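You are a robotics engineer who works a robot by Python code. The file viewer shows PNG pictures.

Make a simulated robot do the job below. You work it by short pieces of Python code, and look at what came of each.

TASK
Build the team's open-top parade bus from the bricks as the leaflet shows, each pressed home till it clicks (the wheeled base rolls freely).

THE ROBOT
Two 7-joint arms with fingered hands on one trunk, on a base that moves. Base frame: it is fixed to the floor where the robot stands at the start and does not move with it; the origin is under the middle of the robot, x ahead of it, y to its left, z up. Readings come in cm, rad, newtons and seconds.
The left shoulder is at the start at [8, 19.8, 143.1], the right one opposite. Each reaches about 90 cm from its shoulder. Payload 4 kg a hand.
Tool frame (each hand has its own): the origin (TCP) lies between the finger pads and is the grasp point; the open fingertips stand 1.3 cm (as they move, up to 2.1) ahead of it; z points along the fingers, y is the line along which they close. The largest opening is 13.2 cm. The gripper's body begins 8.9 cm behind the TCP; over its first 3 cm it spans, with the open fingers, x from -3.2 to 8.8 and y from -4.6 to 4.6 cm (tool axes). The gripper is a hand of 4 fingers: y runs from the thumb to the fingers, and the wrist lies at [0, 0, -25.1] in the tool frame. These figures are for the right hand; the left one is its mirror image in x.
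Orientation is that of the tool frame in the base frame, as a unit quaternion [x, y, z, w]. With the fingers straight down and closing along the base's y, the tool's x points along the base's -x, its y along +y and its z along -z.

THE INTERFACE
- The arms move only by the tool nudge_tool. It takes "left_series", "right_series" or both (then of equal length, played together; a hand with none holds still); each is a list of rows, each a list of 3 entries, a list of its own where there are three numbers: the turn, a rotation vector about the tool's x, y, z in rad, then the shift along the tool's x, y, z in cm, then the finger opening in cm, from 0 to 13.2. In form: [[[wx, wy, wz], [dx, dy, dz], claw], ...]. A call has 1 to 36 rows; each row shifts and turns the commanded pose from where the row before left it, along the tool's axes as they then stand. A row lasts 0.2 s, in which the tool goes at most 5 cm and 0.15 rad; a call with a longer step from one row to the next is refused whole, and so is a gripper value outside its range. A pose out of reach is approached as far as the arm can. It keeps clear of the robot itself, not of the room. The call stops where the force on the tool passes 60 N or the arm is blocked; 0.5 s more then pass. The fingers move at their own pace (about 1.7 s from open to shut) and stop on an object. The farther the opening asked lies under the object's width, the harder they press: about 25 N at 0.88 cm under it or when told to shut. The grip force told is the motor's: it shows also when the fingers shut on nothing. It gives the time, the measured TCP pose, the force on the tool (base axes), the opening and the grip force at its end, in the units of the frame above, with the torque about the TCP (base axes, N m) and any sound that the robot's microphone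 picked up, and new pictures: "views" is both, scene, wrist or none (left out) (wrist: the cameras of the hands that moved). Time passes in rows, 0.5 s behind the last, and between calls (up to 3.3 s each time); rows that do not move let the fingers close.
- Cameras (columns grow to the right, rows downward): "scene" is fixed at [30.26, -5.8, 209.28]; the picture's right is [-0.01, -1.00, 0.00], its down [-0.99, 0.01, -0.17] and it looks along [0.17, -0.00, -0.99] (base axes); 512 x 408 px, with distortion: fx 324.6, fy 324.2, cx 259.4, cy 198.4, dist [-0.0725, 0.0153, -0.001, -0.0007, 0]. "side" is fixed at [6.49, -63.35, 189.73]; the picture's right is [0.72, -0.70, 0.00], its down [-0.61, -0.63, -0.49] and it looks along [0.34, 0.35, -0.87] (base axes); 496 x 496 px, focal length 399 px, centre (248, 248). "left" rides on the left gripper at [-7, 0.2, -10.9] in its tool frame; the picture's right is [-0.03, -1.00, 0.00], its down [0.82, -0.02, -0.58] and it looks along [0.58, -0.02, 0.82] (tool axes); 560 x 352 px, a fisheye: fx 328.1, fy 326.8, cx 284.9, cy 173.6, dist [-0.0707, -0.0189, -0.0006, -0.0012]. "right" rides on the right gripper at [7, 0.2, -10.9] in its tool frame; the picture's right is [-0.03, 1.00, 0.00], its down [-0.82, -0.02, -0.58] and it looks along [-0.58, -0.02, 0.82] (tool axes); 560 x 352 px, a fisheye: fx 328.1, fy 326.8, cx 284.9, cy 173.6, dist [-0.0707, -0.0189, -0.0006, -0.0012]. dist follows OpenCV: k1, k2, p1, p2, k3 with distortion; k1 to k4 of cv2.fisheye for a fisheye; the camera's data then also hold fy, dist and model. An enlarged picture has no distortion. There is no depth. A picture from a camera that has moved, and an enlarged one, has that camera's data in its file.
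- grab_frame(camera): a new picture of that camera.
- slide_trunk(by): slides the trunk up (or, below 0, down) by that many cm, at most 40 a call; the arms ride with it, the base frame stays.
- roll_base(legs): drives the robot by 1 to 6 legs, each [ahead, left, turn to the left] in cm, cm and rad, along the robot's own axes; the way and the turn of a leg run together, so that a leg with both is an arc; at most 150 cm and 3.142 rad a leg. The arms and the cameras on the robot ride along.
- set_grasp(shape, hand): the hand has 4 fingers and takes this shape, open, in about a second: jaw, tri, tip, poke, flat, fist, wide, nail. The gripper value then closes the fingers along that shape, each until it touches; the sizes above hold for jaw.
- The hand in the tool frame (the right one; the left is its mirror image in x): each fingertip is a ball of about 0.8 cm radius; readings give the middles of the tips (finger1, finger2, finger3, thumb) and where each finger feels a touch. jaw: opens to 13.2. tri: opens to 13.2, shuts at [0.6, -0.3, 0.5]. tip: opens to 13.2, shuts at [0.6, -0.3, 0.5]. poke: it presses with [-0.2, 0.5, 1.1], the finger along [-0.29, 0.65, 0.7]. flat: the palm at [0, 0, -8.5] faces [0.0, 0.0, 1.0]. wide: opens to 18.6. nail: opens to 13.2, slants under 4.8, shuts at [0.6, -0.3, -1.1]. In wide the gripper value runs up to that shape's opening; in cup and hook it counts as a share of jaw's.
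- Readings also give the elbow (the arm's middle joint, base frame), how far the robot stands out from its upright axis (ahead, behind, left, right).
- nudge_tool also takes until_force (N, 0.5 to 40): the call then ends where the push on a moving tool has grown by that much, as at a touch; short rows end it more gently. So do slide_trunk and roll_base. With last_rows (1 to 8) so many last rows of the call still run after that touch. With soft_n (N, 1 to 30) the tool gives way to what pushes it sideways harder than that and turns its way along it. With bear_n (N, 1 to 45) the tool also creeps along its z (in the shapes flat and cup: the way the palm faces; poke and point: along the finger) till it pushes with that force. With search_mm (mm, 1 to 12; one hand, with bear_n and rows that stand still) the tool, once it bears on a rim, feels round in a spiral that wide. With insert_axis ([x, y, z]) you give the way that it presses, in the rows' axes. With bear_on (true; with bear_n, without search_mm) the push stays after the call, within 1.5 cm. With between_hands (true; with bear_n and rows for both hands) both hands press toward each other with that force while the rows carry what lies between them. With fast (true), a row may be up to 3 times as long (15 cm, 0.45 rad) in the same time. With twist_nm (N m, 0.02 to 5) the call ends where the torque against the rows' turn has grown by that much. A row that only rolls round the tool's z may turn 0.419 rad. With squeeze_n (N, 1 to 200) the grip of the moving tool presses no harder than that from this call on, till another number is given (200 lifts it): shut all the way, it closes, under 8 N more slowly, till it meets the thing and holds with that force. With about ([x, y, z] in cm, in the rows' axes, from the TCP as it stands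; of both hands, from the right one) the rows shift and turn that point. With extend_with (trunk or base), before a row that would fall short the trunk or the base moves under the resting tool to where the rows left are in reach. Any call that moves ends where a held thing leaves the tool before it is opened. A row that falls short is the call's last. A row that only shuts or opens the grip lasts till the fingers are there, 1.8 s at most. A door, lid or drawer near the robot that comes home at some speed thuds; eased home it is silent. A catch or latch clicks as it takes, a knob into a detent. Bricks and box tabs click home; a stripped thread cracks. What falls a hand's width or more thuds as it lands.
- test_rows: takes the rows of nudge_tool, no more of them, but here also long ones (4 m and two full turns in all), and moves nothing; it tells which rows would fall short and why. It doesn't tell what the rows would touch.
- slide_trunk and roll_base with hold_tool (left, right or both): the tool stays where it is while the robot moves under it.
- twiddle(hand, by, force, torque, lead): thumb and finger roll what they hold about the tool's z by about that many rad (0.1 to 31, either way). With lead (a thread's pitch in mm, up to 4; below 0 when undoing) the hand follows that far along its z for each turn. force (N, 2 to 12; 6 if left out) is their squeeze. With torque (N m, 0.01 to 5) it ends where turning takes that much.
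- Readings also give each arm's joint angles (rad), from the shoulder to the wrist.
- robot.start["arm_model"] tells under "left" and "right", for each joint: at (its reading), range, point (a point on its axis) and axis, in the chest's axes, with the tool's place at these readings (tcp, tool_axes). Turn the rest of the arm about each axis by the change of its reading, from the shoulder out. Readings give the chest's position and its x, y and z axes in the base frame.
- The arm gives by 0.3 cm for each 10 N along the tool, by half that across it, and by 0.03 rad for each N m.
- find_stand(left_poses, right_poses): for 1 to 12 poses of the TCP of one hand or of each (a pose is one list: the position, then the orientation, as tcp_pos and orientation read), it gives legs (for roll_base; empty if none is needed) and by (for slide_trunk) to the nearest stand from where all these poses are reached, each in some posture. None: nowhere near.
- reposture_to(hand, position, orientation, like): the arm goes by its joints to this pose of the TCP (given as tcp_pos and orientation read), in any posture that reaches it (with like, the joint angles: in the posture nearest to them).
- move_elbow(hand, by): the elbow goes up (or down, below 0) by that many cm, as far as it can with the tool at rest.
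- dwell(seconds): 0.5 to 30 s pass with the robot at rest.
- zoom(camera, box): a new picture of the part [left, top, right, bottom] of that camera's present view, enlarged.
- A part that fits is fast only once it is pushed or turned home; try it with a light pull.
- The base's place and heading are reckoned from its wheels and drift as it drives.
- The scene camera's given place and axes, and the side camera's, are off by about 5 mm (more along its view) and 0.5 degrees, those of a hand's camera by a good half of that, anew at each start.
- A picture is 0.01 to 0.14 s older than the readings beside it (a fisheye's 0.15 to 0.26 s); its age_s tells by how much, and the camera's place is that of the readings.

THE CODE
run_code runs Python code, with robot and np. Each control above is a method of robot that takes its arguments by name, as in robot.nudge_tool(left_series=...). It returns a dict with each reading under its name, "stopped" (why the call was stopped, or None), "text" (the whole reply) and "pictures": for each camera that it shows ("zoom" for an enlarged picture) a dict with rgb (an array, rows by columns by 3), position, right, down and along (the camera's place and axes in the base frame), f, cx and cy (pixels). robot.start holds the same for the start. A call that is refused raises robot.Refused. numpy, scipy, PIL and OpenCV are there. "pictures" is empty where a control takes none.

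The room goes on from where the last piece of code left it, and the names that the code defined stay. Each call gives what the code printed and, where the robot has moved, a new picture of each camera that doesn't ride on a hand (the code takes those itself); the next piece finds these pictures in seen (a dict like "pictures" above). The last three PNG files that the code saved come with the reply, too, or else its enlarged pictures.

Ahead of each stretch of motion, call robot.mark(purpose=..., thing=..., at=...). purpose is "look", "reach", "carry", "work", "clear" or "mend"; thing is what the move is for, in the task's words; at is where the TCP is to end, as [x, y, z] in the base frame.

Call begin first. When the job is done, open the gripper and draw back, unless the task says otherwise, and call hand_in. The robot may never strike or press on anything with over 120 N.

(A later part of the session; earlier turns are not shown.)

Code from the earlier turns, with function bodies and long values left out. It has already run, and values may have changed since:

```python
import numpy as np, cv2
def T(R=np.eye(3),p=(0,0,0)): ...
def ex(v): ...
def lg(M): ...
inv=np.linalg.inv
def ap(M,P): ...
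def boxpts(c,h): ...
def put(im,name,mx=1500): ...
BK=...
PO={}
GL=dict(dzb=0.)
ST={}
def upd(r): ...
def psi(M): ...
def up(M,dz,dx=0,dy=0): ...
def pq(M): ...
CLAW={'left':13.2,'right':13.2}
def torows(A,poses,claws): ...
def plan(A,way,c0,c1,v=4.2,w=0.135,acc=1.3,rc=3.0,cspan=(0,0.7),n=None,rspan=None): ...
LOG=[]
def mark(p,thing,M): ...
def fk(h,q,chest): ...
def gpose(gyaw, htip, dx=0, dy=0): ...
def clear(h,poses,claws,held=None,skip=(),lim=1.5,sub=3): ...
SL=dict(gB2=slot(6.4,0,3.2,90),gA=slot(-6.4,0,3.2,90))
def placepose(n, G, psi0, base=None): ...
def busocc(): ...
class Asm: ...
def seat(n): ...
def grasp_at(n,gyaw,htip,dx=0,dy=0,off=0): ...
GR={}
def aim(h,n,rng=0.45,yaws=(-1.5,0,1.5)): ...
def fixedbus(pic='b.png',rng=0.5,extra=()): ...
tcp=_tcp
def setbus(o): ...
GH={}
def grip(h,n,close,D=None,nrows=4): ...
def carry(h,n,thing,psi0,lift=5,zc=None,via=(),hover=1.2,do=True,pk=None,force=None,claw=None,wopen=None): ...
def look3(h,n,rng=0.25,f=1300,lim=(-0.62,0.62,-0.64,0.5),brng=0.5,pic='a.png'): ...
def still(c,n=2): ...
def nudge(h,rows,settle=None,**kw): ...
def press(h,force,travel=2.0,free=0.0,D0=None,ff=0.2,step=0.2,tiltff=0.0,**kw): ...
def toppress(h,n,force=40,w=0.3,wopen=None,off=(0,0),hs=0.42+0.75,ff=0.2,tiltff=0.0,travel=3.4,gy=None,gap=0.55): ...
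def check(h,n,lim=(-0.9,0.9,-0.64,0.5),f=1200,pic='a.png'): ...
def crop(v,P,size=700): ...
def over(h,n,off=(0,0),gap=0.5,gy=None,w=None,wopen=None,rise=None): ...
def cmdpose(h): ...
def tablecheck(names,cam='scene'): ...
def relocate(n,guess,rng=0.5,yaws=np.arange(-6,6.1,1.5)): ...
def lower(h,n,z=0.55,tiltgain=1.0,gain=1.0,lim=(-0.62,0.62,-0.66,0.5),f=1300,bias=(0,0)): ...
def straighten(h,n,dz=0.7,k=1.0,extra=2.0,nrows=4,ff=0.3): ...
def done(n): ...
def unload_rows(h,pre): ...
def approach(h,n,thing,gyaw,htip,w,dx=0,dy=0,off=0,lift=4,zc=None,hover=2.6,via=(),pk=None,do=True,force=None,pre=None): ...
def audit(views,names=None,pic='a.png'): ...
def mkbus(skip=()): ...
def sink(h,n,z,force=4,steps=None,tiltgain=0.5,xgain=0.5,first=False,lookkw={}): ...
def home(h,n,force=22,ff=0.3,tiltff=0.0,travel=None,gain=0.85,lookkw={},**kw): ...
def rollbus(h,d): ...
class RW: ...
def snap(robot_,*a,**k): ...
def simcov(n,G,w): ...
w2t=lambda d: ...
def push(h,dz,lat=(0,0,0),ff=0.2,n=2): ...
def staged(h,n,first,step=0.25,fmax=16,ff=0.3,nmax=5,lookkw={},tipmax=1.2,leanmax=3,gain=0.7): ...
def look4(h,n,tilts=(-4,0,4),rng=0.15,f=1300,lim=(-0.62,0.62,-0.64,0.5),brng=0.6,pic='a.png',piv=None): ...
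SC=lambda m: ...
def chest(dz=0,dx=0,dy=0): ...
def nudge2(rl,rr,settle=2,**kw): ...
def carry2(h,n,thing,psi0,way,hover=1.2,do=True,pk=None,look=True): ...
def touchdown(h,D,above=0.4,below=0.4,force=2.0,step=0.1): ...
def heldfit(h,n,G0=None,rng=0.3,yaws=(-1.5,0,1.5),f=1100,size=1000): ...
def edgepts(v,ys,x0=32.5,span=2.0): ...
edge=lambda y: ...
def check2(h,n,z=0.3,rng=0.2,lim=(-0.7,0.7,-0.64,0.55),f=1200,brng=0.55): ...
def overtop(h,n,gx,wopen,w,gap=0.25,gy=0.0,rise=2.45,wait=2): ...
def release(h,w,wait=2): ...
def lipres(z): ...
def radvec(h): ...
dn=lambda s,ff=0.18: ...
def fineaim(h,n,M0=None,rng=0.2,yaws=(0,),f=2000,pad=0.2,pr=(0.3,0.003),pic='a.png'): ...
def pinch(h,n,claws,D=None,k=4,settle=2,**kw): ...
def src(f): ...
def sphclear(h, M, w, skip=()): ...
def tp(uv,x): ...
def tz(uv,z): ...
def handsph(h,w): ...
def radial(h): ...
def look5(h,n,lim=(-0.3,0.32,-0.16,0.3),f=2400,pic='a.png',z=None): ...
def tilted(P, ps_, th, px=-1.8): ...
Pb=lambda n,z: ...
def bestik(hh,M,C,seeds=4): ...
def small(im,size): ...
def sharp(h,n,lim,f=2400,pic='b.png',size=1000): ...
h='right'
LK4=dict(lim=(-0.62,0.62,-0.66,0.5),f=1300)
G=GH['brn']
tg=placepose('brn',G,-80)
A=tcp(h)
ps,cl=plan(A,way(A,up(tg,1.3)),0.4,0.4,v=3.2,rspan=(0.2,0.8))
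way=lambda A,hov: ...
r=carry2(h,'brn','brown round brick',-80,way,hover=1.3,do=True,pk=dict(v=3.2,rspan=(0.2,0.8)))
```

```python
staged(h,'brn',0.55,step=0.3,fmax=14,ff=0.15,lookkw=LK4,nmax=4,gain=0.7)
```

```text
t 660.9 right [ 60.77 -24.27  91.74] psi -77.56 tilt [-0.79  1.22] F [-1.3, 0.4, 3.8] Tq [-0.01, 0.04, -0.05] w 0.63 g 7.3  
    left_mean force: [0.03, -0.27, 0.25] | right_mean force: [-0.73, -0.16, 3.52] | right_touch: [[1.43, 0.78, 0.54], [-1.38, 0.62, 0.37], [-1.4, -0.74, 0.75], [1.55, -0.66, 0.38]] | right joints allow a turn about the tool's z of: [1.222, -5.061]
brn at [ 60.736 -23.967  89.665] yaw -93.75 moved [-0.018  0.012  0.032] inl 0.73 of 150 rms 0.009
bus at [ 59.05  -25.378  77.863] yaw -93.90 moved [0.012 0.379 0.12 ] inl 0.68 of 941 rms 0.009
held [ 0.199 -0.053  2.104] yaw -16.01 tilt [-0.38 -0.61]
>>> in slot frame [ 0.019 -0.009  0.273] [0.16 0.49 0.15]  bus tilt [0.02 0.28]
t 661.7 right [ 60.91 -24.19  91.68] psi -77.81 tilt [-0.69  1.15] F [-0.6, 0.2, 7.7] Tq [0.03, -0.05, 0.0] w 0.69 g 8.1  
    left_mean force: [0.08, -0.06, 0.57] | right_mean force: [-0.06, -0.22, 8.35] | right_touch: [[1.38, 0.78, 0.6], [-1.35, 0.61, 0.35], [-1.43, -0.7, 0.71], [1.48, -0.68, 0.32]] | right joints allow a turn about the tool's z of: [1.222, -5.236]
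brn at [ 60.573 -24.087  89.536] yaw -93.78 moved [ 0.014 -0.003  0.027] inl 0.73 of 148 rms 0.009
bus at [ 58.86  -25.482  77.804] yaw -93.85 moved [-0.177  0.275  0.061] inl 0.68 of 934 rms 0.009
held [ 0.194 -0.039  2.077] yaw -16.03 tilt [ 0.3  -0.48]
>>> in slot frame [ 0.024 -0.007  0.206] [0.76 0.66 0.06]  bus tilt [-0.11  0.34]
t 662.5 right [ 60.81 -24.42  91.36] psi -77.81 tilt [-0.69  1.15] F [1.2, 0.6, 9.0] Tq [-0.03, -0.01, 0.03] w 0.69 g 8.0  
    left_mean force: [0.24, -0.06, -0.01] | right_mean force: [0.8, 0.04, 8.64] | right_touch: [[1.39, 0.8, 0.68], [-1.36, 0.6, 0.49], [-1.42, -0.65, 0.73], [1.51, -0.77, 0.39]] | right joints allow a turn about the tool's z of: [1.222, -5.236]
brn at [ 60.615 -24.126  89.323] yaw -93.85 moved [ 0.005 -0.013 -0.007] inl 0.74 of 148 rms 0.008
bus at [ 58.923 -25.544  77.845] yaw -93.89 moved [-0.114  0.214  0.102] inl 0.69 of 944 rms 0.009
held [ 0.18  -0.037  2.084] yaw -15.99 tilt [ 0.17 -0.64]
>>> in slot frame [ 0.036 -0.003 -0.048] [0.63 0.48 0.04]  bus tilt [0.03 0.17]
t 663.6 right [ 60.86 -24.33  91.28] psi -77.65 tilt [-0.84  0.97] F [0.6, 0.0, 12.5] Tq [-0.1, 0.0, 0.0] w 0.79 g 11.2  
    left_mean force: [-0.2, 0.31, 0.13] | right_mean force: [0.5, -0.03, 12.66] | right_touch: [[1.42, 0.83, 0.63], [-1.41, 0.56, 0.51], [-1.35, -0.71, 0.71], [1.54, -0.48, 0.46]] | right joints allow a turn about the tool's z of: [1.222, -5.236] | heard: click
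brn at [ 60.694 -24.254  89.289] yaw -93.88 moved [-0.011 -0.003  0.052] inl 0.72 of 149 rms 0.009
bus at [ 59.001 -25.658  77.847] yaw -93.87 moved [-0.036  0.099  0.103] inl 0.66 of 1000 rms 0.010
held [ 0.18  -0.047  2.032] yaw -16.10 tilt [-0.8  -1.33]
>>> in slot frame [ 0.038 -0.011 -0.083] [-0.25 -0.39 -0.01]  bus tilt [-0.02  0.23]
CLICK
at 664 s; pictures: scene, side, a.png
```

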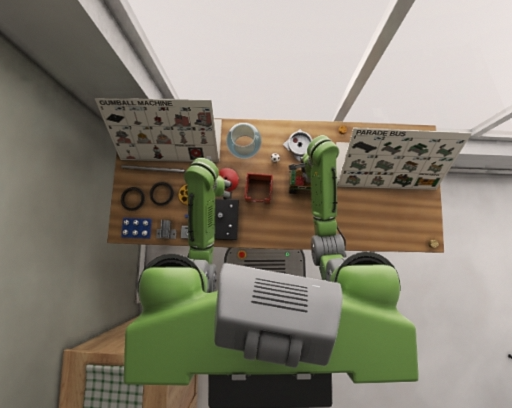

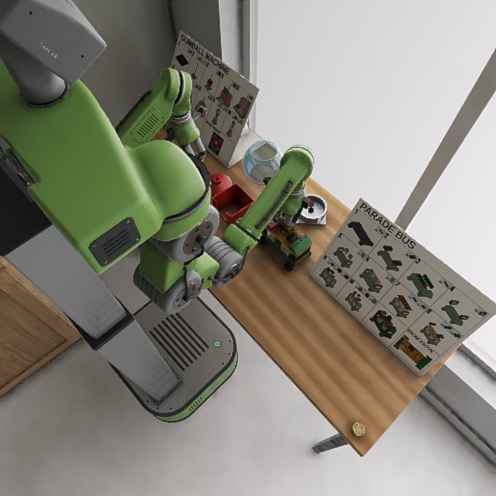

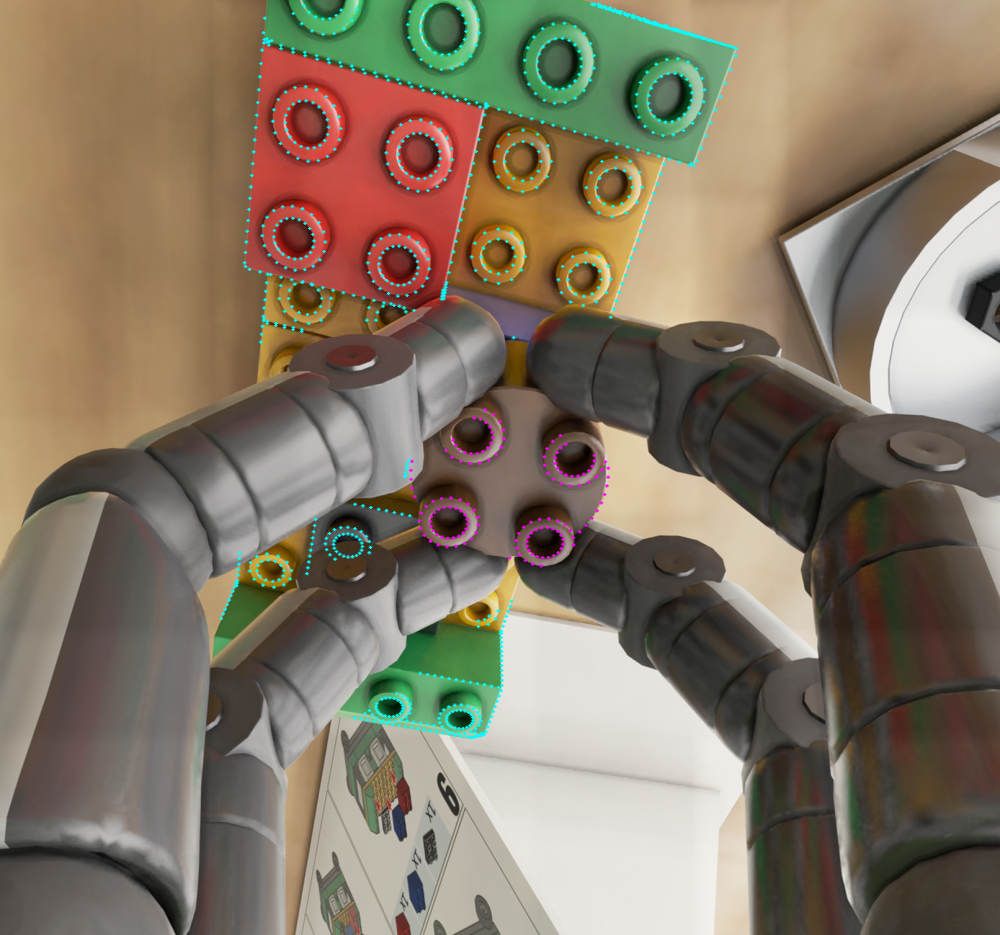

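```python
done('brn')
A=tcp(h); mark('clear','brown round brick',up(A,3))
r=nudge(h,unload_rows(h,None)+[[[0,0,0],[0,0,-0.12],CLAW[h]],[[0,0,0],[0,0,0],3.2]]+still(3.2,2),settle=0); print(r[h+'_fingertips']); assert not r['stopped']
n='tan'; GR[n]=gpose(90,1.8)@T(p=[1.65,0,0]); Mg=PO[n]@GR[n]; hov=up(Mg,3.0); A=tcp(h); print(psi(Mg),Mg[:3,3])
plan.force=None
ps,cl=plan(A,[up(A,2.9),[55,-29.5,94.0],[48.5,-39,90.5],[38,-62,87],up(hov,2.2),hov],3.2,4.0,v=4.2,cspan=(0.3,0.7),rspan=(0.2,0.85))
print(len(ps),clear(h,ps[1:],cl[1:],lim=1.5)); rows=torows(A,ps,cl); t=robot.test_rows(right_series=rows)['text']; print(t[:300])
print(np.array([np.r_[p[:3,3],psi(p)] for p in ps]).round(1))
```

```text
t 665.3 right [ 60.81 -24.25  91.24] psi -77.82 tilt [-0.53  1.17] F [0.0, 0.3, 0.0] Tq [0.0, 0.0, 0.01] w 3.27 g 0.0  
    left_mean force: [-0.04, 0.19, -0.15] | right_mean force: [-0.08, 0.28, -0.2] | right joints allow a turn about the tool's z of: [1.222, -5.236]
[[1.85, 2.41, 0.48], [-1.78, 2.34, 0.55], [-1.85, -2.35, 0.54], [1.82, -2.39, 0.5]]
27.131732060663836 [ 31.85  -76.766  80.044]
25 {'bus:brn^': (0.52, 1, 33), 'bus:brn': (0.67, 0, 0)}
every row is in reach
right fingertips at the last pose, as now bent (base frame): [[29.0, -75.4, 82.7], [32.2, -73.8, 82.7], [34.4, -78.1, 82.7], [31.2, -79.7, 82.7]]
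[[ 60.8 -24.2  91.7 -77.8]
 [ 60.8 -24.3  93.1 -77.8]
 [ 59.3 -25.6  94.  -77.8]
 [ 56.9 -27.9  94.  -77.8]
 [ 54.2 -30.9  93.4 -77.8]
 [ 51.9 -34.   92.3 -76.3]
 [ 49.9 -37.1  91.3 -69.5]
 [ 48.7 -39.2  90.7 -62. ]
 [ 47.5 -41.4  90.2 -54.5]
 [ 46.4 -43.5  89.8 -47. ]
 [ 45.4 -45.8  89.5 -39.4]
 [ 44.4 -48.   89.1 -31.9]
 [ 43.4 -50.2  88.8 -24.4]
 [ 42.4 -52.5  88.5 -16.9]
 [ 41.3 -54.7  88.1  -9.3]
 [ 40.3 -56.9  87.8  -1.8]
 [ 39.3 -59.1  87.4   5.7]
 [ 38.3 -61.4  87.1  13.2]
 [ 37.2 -63.9  86.8  20.8]
 [ 35.7 -67.5  86.3  26.5]
 [ 34.2 -71.2  85.9  27.1]
 [ 32.9 -74.3  85.4  27.1]
 [ 32.  -76.3  84.7  27.1]
 [ 31.8 -76.8  83.5  27.1]
 [ 31.8 -76.8  83.   27.1]]
at 665 s; pictures: scene, side
```

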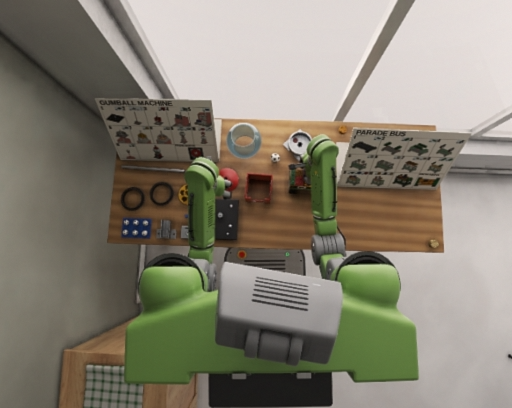

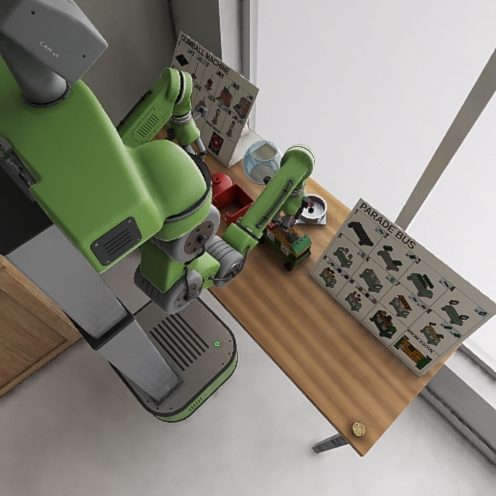

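```python
A1=up(A,2.3); ps2,cl2=plan(A1,[T(p=[-0.8,-0.8,0.6])@A1,[55,-29.5,94.0],[48.5,-39,90.5],[38,-62,87],up(hov,2.2),hov],3.2,4.0,v=4.2,cspan=(0.3,0.7),rspan=(0.15,0.88))
ps=[up(A,0.5),up(A,1.5),A1]+ps2; cl=[3.2]*3+list(cl2)
print(len(ps),clear(h,ps[2:],cl[2:],lim=1.5)); rows=torows(A,ps,cl); t=robot.test_rows(right_series=rows)['text']; assert t.startswith('every row'),t
GL['thing']='tan round brick'; mark('reach','tan round brick',Mg); r=nudge(h,rows); assert not r['stopped']
aim(h,'tan',rng=0.7,yaws=(-4,-2,0,2,4))
```

```text
27 {'bus:brn^': (0.85, 2, 33), 'bus:brn': (1.01, 0, 0)}
Traceback (most recent call last):
  File "code258", line 4, in <module>
    print(len(ps),clear(h,ps[2:],cl[2:],lim=1.5)); rows=torows(A,ps,cl); t=robot.test_rows(right_series=rows)['text']; assert t.startswith('every row'),t
                                                                                                                              ~~~~~~~~~~~~^^^^^^^^^^^^^
AssertionError: right hand would fall short: row 8 (row 8: the arm would meet the robot's body; short by 2.0 cm and 0.0 rad; another posture of the arm reaches the last pose; with extend_with the robot looks for a place from which the rows are in reach)
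right fingertips at the last pose, as now bent (base frame): [[29.0, -75.5, 82.7], [32.2, -73.8, 82.7], [34.4, -78.1, 82.7], [31.2, -79.7, 82.7]]
at 665 s; pictures: scene, side
```

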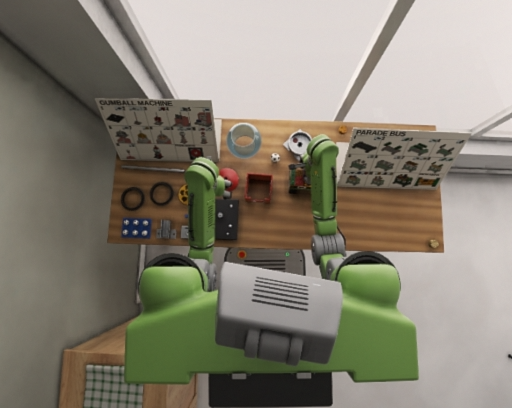

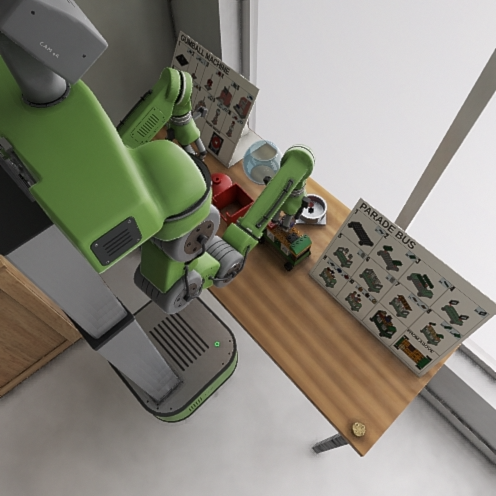

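```python
A1=up(A,2.3); ps2,cl2=plan(A1,[T(p=[-0.4,-1.2,0.6])@A1,[57.2,-31,93.8],[52,-42,91.0],[40,-62,87],up(hov,2.2),hov],3.2,4.0,v=4.2,cspan=(0.3,0.7),rspan=(0.12,0.88))
ps=[up(A,0.5),up(A,1.5),A1]+ps2; cl=[3.2]*3+list(cl2)
print(len(ps),clear(h,ps[2:],cl[2:],lim=1.5)); rows=torows(A,ps,cl); t=robot.test_rows(right_series=rows)['text']; assert t.startswith('every row'),t
cc=clear(h,ps[2:],cl[2:],lim=1.5); assert cc.get('leaflet',(9,))[0]>2.5
GL['thing']='tan round brick'; mark('reach','tan round brick',Mg); r=nudge(h,rows); assert not r['stopped']
aim(h,'tan',rng=0.7,yaws=(-4,-2,0,2,4))
```

```text
26 {'bus:brn^': (0.84, 2, 33), 'bus:brn': (1.01, 0, 0), 'bus:slope^': (1.42, 6, 33)}
t 671.6 right [ 31.74 -76.65  83.02] psi 26.71 tilt [0.06 0.25] F [1.0, 0.5, 0.2] Tq [-0.02, -0.01, -0.02] w 3.93 g 0.1  
    left_mean force: [-0.09, 0.19, 0.0] | right_mean force: [0.17, 0.02, -0.26] | right joints allow a turn about the tool's z of: [4.014, -2.094]
tan at [ 33.41  -75.775  77.741] yaw -62.65 moved [ 0.092  0.239 -0.002] inl 0.70 of 226 rms 0.008
brick [-1.998  0.081  5.492] yaw -89.56 tilt [0.38 0.14]
to go [-0.333  0.063  3.204 -0.002 -0.007 -0.008]
at 672 s; pictures: scene, side, a.png
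```

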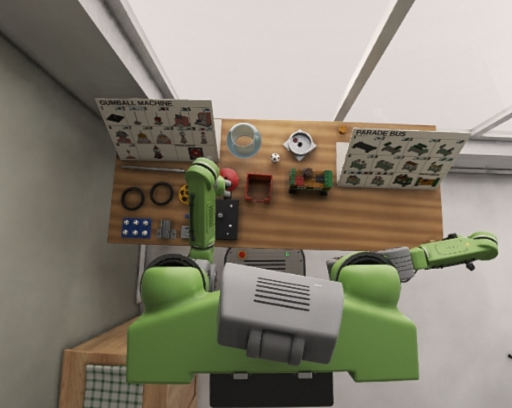

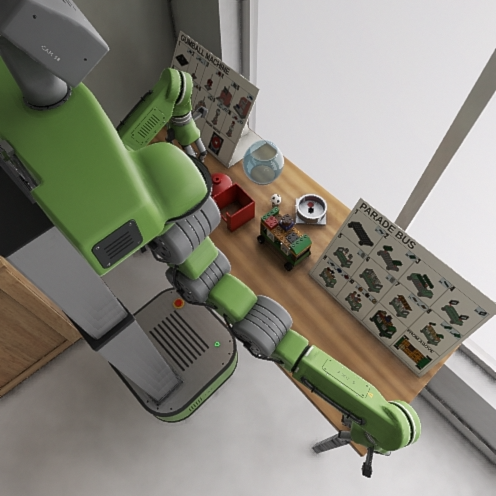

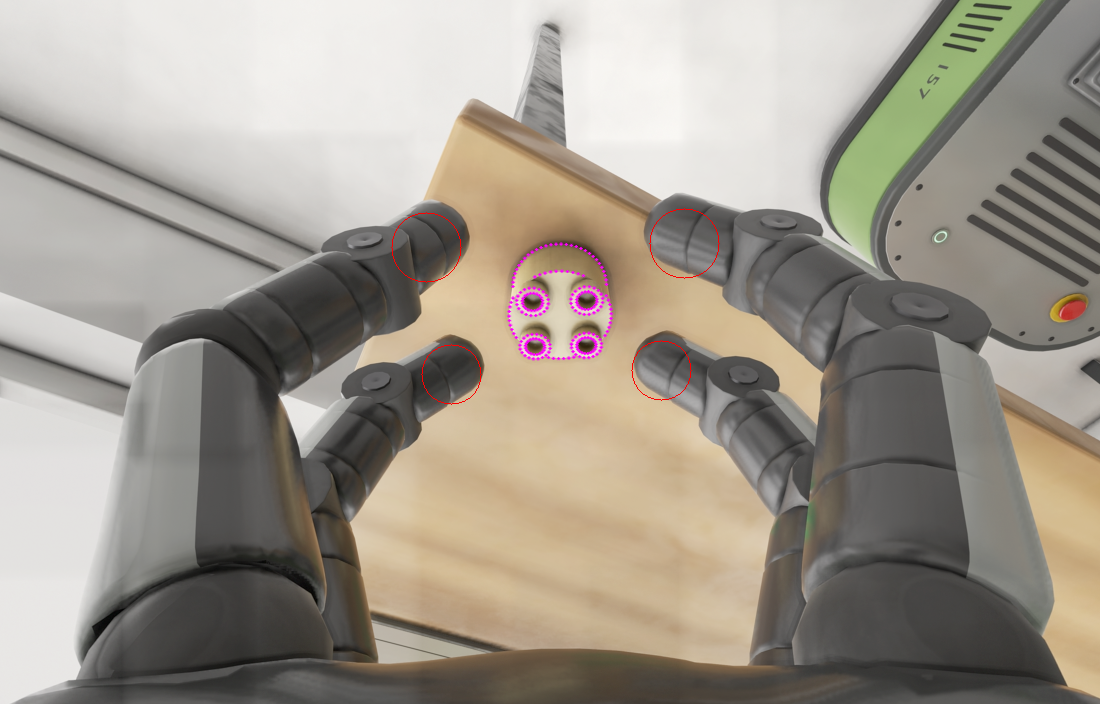

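```python
fineaim(h,'tan',pic='b.png',yaws=(-1,0,1))
d=lg(GL['D']); d[3:5]=0; k=5; u=np.arange(1,k+1)/k; s=u*u*(3-2*u)
ps=[ex(np.r_[d[:2]*min(1,2*a),d[2]*a,d[3:]*min(1,2*a)]) for a in s]
mark('reach','tan round brick',tcp(h)@ex(d))
r=nudge(h,torows(np.eye(4),ps,[4.0]*k)); assert not r['stopped']
v,M=heldfit(h,'tan',inv(GR['tan']),rng=0.3,yaws=(-2,0,2),f=1400)
```

```text
tan at [ 33.409 -75.773  77.742] yaw -62.60 moved [-0.002  0.002  0.001] inl 0.70 of 226 rms 0.009
G [-1.998  0.083  5.492] yaw -89.51 tilt [0.3  0.16]
to go [-0.336  0.063  3.201 -0.003 -0.005 -0.009]
t 673.1 right [ 32.11 -76.57  80.05] psi 27.29 tilt [0.06 0.25] F [1.3, -0.7, -0.1] Tq [0.02, 0.01, -0.01] w 3.93 g 0.0  
    left_mean force: [-0.27, -0.61, -0.19] | right_mean force: [-0.2, -0.54, 0.16] | right joints allow a turn about the tool's z of: [4.014, -2.094]
tan at [ 33.546 -75.807  77.753] yaw -62.71 moved [-0.09  -0.094 -0.082] inl 0.67 of 226 rms 0.009
held [-1.528 -0.042  2.383] yaw -90.01 tilt [0.31 0.04]
at 673 s; pictures: scene, side, b.png, a.png
```

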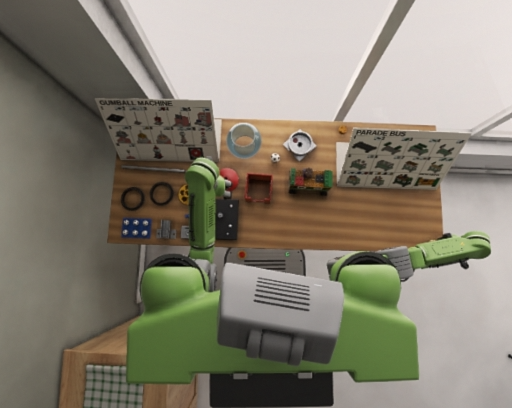

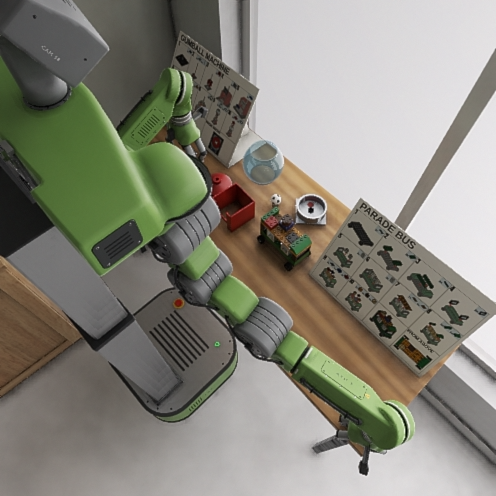

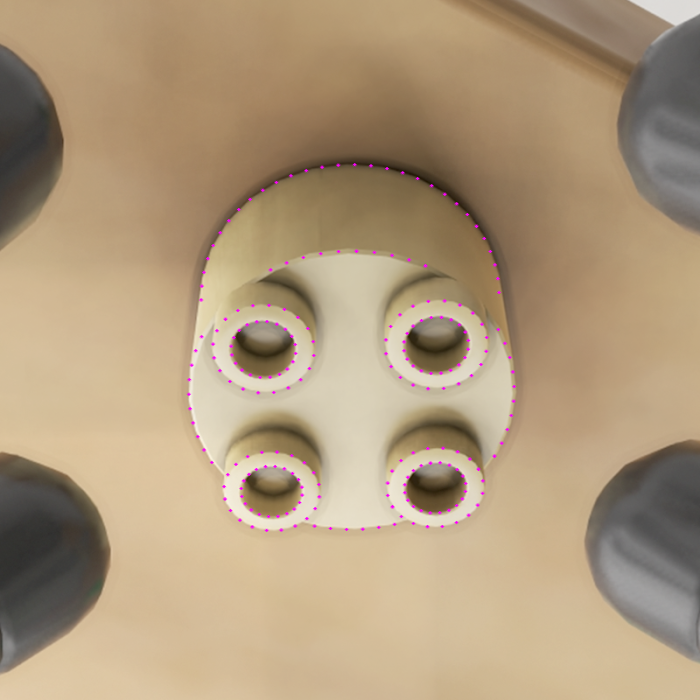

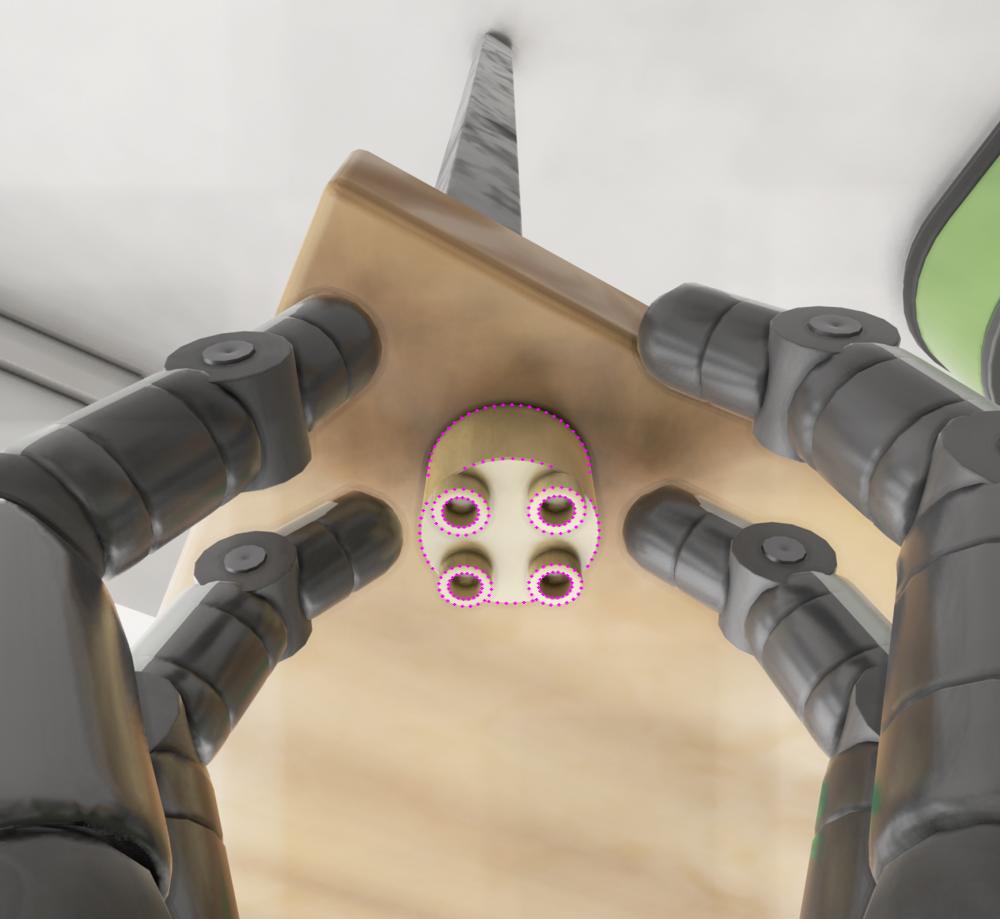

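```python
rows=[[[0,0,0],[0.08,-0.04,0.1],3.7]]+still(3.7,1)+[[[0,0,0],[0,0,0],c] for c in (3.2,2.6,2.0,1.2)]
r=nudge(h,rows,settle=3); print(r['right_fingertips'],r.get('right_touch'))
v,M=heldfit(h,'tan',inv(GR['tan']),rng=0.3,yaws=(-8,-4,0,4,8),f=1600)
```

```text
t 680.4 right [ 31.89 -76.73  79.96] psi 27.29 tilt [0.06 0.25] F [-0.1, 0.2, 0.5] Tq [0.0, 0.01, 0.02] w 2.31 g 25.0  
    left_mean force: [0.0, 0.0, -0.01] | right_mean force: [-0.14, 0.05, -0.02] | right_touch: [-, [-1.71, 1.57, 0.4], [-1.82, -1.54, 0.4], -] | right joints allow a turn about the tool's z of: [4.014, -2.094]
[[1.79, 0.17, -0.19], [-1.72, 2.0, 0.41], [-1.82, -2.0, 0.39], [1.82, -0.9, -0.05]] [None, [-1.71, 1.57, 0.4], [-1.82, -1.54, 0.4], None]
tan at [ 33.29  -75.935  77.868] yaw -62.70 moved [-0.13  -0.073  0.172] inl 0.72 of 184 rms 0.009
held [-1.5   -0.006  2.129] yaw -90.05 tilt [ 0.4  -0.31]
at 687 s; pictures: scene, side, a.png
```

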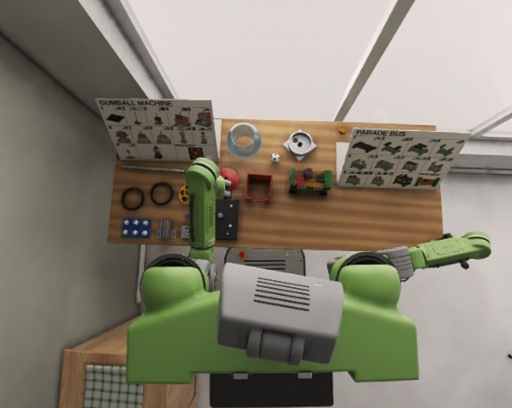

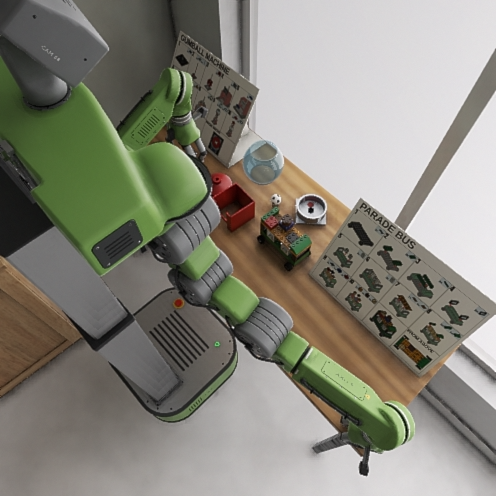

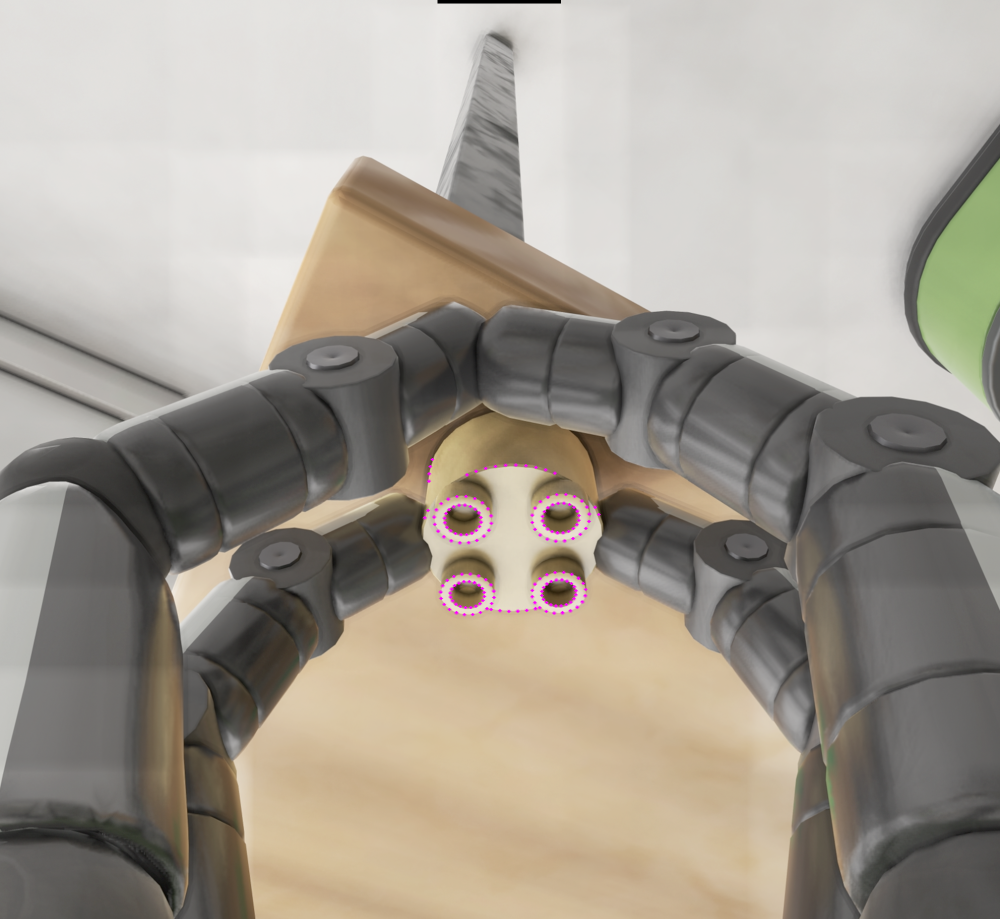

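```python
G_old=GH['tan'].copy(); v,M=heldfit(h,'tan',rng=0.1,yaws=(-2,0,2),f=1600,size=600); dd=lg(inv(G_old)@GH['tan']); print('creep',dd[:3],np.degrees(dd[3:]))
GL['w']=2.5
way=lambda A,hov:[T(p=[0.3,0.4,3.5])@A,[40,-60,87],[49.5,-41,91.0],[53.2,-28,92.8],[hov[0,3]-0.9,hov[1,3]-0.3,93.2],hov]
carry2(h,'tan','tan round brick',-3.9,way,hover=1.2,do=False,pk=dict(v=4.0,rspan=(0.15,0.7))); print(SL['tan'])
```

```text
tan at [ 33.29  -75.934  77.867] yaw -62.70 moved [ 0.001  0.    -0.001] inl 0.72 of 184 rms 0.009
held [-1.501 -0.006  2.129] yaw -90.05 tilt [ 0.41 -0.31]
creep [ 0.     0.001 -0.001] [ 0.01  -0.001  0.004]
rows 21 psi -4 way {'bus:brn': (0.06, 20, 72), 'bus:brn^': (0.49, 20, 72), 'bus:slope^': (0.64, 15, 72), 'bus:red^': (0.78, 20, 64), 'bus:slope': (0.84, 15, 60), 'bus:g14^': (0.85, 20, 58), 'bus:blue^': (0.92, 20, 72)}
at seat {'bus:g14^': (0.2, 1, 11), 'bus:brn': (0.46, 1, 1), 'bus:g14': (0.62, 1, 11), 'bus:brn^': (0.72, 1, 2), 'bus:red^': (0.73, 1, 0), 'bus:red': (0.84, 1, 0)}
right hand would fall short: row 15, 16, 17, 18, 19 (row 15: the arm would meet the robot's body; short by 0.5 cm and 0.0 rad; another posture of the arm reaches the last pose; with extend_with the robot looks for a place from which the rows are in reach)
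right fingertips at the last pose, as now bent (base frame): [[54.3, -20.2, 93.0], [58.0, -18.7, 92.4], [57.7, -22.6, 92.3], [54.2, -21.3, 92.7]]
[[ 1.    0.    0.   -4.8 ]
 [ 0.    1.    0.   -1.6 ]
 [ 0.    0.    1.   11.52]
 [ 0.    0.    0.    1.  ]]
at 697 s; pictures: scene, side, a.png
```

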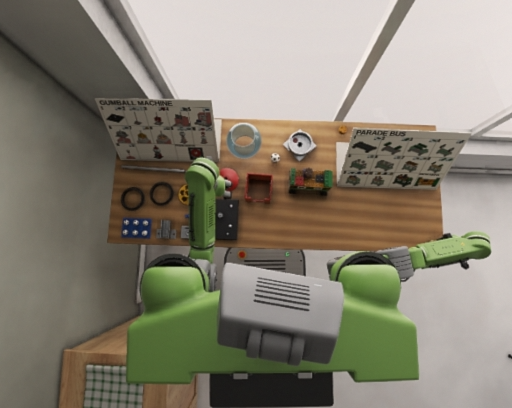

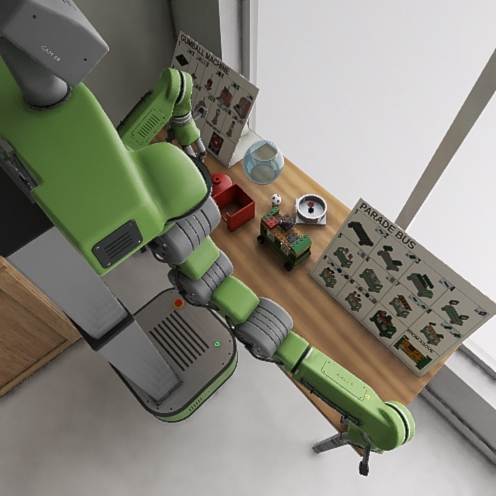

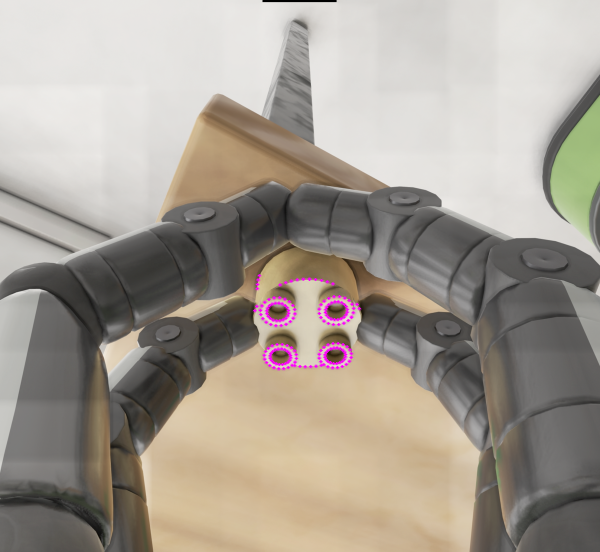

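```python
mark('carry','tan round brick',up(tcp(h),5))
r=robot.slide_trunk(by=5.0); upd(r); LOG.append(r['text']); print(r['stopped'],r['right_tcp_pos'],r['left_tcp_pos'],r['chest position'],r['right_grasp_force'],r['right_gripper_width'])
v,M=heldfit(h,'tan',rng=0.15,yaws=(-2,0,2),f=1600,size=600)
way=lambda A,hov:[[40,-60,88.5],[49,-41,92.5],[53.0,-28,94.0],[hov[0,3]-0.8,hov[1,3]-0.2,93.9],hov]
carry2(h,'tan','tan round brick',-3.9,way,hover=1.2,do=False,pk=dict(v=4.0,rspan=(0.1,0.7))); print(SL['tan'])
```

```text
None [31.97, -76.67, 84.94] [51.9, 9.88, 103.06] [16.1, -8.01, 137.79] 25.2 2.31
tan at [ 33.263 -76.046  82.879] yaw -62.79 moved [-0.01  -0.003  0.008] inl 0.72 of 184 rms 0.009
held [-1.491 -0.003  2.121] yaw -90.04 tilt [ 0.36 -0.27]
rows 20 psi -4 way {'bus:brn': (0.06, 19, 72), 'bus:brn^': (0.49, 19, 72), 'bus:red^': (0.78, 19, 64), 'bus:g14^': (0.85, 19, 58), 'bus:blue^': (0.92, 19, 72)}
at seat {'bus:g14^': (0.19, 1, 11), 'bus:brn': (0.45, 1, 1), 'bus:g14': (0.61, 1, 11), 'bus:brn^': (0.71, 1, 2), 'bus:red^': (0.73, 1, 0), 'bus:red': (0.84, 1, 0)}
[[ 32.2 -76.2  85.   27.3]
 [ 32.8 -75.   85.3  27.3]
 [ 33.8 -72.8  85.8  27.3]
 [ 35.3 -69.8  86.4  27.1]
 [ 36.9 -66.3  87.1  25.2]
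 [ 38.6 -62.9  87.9  21.4]
 [ 40.3 -59.4  88.6  17.4]
 [ 41.9 -55.9  89.4  13.3]
 [ 43.6 -52.4  90.1   9.2]
 [ 45.3 -48.9  90.8   5.2]
 [ 46.9 -45.4  91.6   1.1]
 [ 48.4 -41.9  92.2  -2.4]
 [ 49.8 -38.2  92.8  -3.8]
 [ 51.  -34.5  93.2  -3.8]
 [ 52.2 -30.8  93.6  -3.8]
 [ 53.4 -27.   93.9  -3.8]
 [ 54.4 -23.8  93.9  -3.8]
 [ 55.3 -21.6  93.7  -3.8]
 [ 56.  -20.7  93.   -3.8]
 [ 56.3 -20.7  92.6  -3.8]]
[[ 1.    0.    0.   -4.8 ]
 [ 0.    1.    0.   -1.6 ]
 [ 0.    0.    1.   11.52]
 [ 0.    0.    0.    1.  ]]
at 707 s; pictures: scene, side, a.png
```

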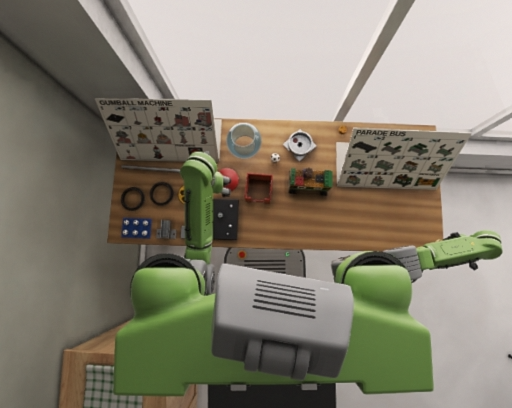

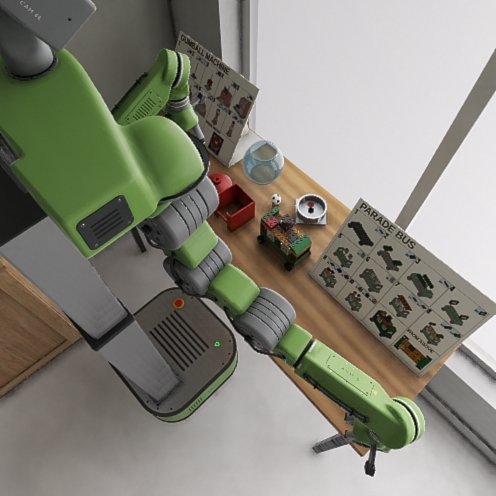

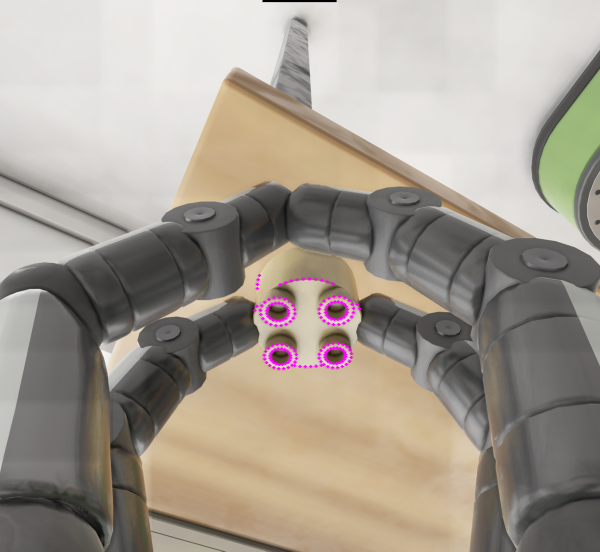

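```python
r=carry2(h,'tan','tan round brick',-3.9,way,hover=1.2,do=True,pk=dict(v=4.0,rspan=(0.1,0.7)))
LK5=dict(lim=(-0.62,0.75,-0.55,0.5),f=1250)
if r: look3(h,'tan',brng=0.6,**LK5)
```

```text
rows 20 psi -4 way {'bus:brn': (0.06, 19, 72), 'bus:brn^': (0.49, 19, 72), 'bus:red^': (0.78, 19, 64), 'bus:g14^': (0.85, 19, 58), 'bus:blue^': (0.92, 19, 72)}
at seat {'bus:g14^': (0.19, 1, 11), 'bus:brn': (0.45, 1, 1), 'bus:g14': (0.61, 1, 11), 'bus:brn^': (0.71, 1, 2), 'bus:red^': (0.73, 1, 0), 'bus:red': (0.84, 1, 0)}
t 712.9 right [ 49.24 -39.37  92.65] psi -3.21 tilt [0.47 0.33] F [0.1, 0.8, -0.5] Tq [0.01, -0.03, 0.01] w 2.3 g 25.1 STOP stopped in row 15 (right hand): the arm was blocked (hand on something outside); the commanded pose is now the measured one
    right_touch: [-, [-1.82, 1.6, 0.44], [-1.79, -1.62, 0.36], -] | right joints allow a turn about the tool's z of: [2.967, 0.0] | stops so far: 1 | stopped in row 15 (right hand): the arm was blocked (hand on something outside); the commanded pose is now the measured one
[[1.79, 0.17, -0.19], [-1.72, 2.0, 0.41], [-1.82, -2.0, 0.39], [1.82, -0.9, -0.05]] stopped in row 15 (right hand): the arm was blocked (hand on something outside); the commanded pose is now the measured one
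tan at [ 50.742 -39.411  90.635] yaw -93.29 moved [ 0.015  0.    -0.016] inl 0.76 of 184 rms 0.008
bus at [ 59.396 -25.339  77.538] yaw -93.36 moved [ 0.395  0.32  -0.205] inl 0.62 of 79 rms 0.007
held [-1.506 -0.002  2.137] yaw -90.06 tilt [ 0.57 -0.33]
>>> in slot frame [19.153 -6.089  1.87 ] [-0.37 -1.58  0.08]  bus tilt [0.54 0.88]
at 716 s; pictures: scene, side, a.png
```

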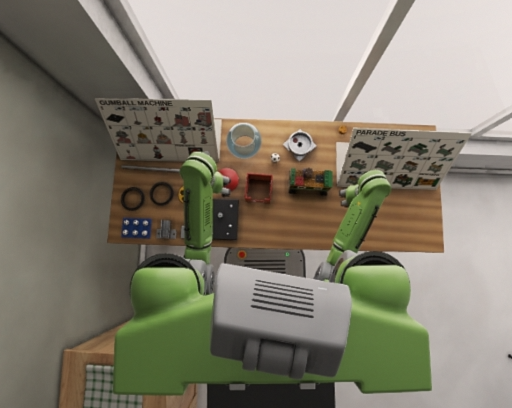

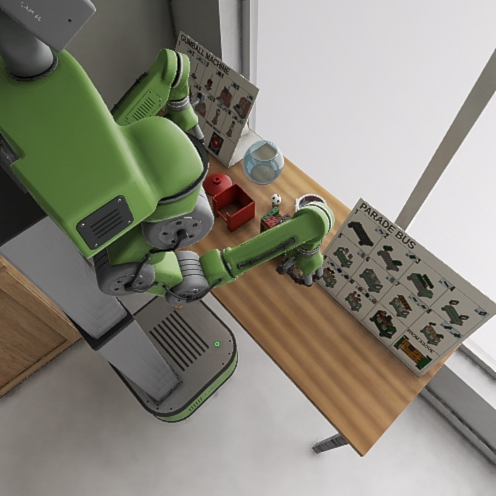

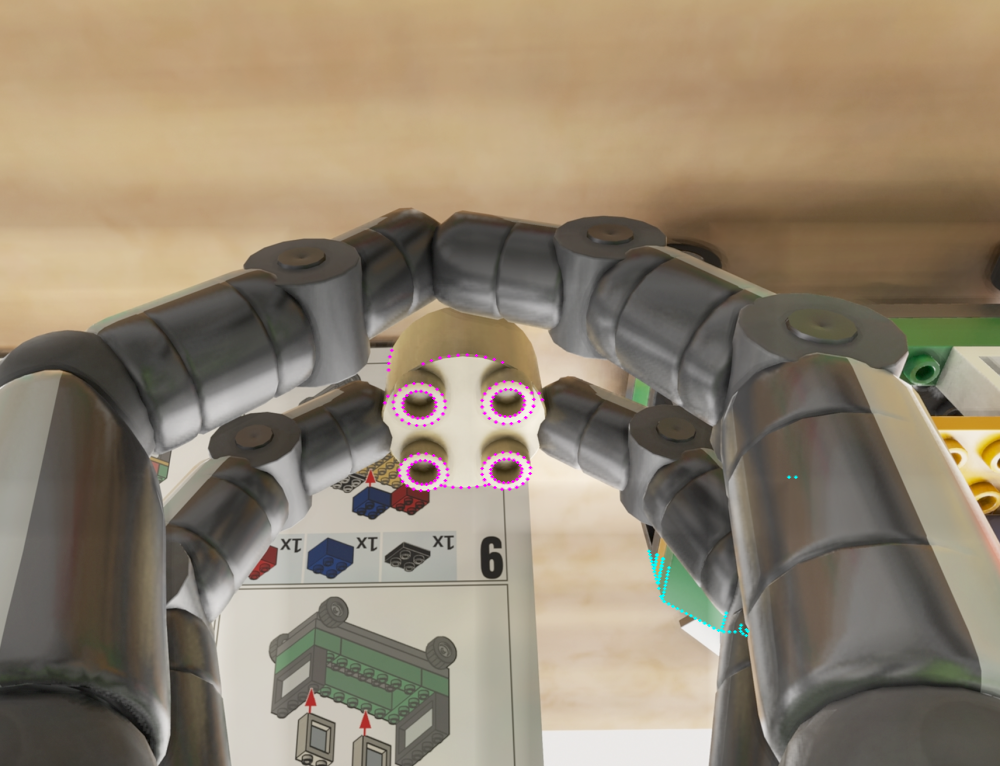

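```python
print(LOG[-1])
q=ST['right_joint angles']; print(fk('right',q,chest())[1].round(1))
P=ap(T(p=[33,-33,112]),boxpts([0,0,0],[24,12,26]))
v1=snap(robot,'side',P); v2=snap(robot,'scene',P); put(small(v1.img,1100),'a.png'); put(small(v2.img,900),'b.png')
```

```text
t: 712.9
left_tcp_pos: [52.03, 9.92, 103.08]
left_orientation: [-0.002, 1.0, 0.003, 0.001]
left_contact_force: [-0.6, 1.0, 0.3]
left_torque: [0.01, -0.01, 0.02]
left_gripper_width: 5.95
left_grasp_force: 0.0
left_shape: jaw
left_fingertips: [[-1.89, 3.77, 0.46], [1.86, 3.77, 0.51], [1.79, -3.8, 0.52], [-1.82, -3.77, 0.52]]
left_joint angles: [-0.075, -1.0, 1.679, 1.363, 1.911, 2.786, -2.719]
left_elbow: [23.19, 12.1, 117.52]
right_tcp_pos: [49.24, -39.37, 92.65]
right_orientation: [0.028, 1.0, -0.004, -0.003]
right_contact_force: [0.1, 0.8, -0.5]
right_torque: [0.01, -0.03, 0.01]
right_gripper_width: 2.3
right_grasp_force: 25.1
right_shape: jaw
right_fingertips: [[1.79, 0.17, -0.19], [-1.72, 2.0, 0.41], [-1.82, -2.0, 0.39], [1.82, -0.9, -0.05]]
right_touch: [-, [-1.82, 1.6, 0.44], [-1.79, -1.62, 0.36], -]
right_joint angles: [0.428, -0.747, 1.114, 1.555, 2.159, 2.487, 0.222]
right_elbow: [22.11, -26.51, 110.59]
right joints allow a turn about the tool's z of: [2.967, 0.0]
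trunk travel left (down, up): [-78.4, 5.6]
robot x, y, heading: [16.12, -7.8, 0.0]
stands out: [45.5, 27.5, 27.5, 37.7]
chest position: [16.08, -7.97, 137.42]
chest axes: [[1.0, -0.0002, -0.0007], [0.0002, 1.0, 0.0006], [0.0007, -0.0006, 1.0]]
stops so far: 1
stopped in row 15 (right hand): the arm was blocked (hand on something outside); the commanded pose is now the measured one
[[ 23.8 -27.6 147.5]
 [ 23.8 -27.6 137.5]
 [ 13.5 -22.9 125.1]
 [ 22.  -26.8 110.7]
 [ 31.5 -31.1 110.7]
 [ 49.2 -39.2 117.9]
 [ 49.2 -39.2 110.9]]
at 729 s; pictures: a.png, b.png
```

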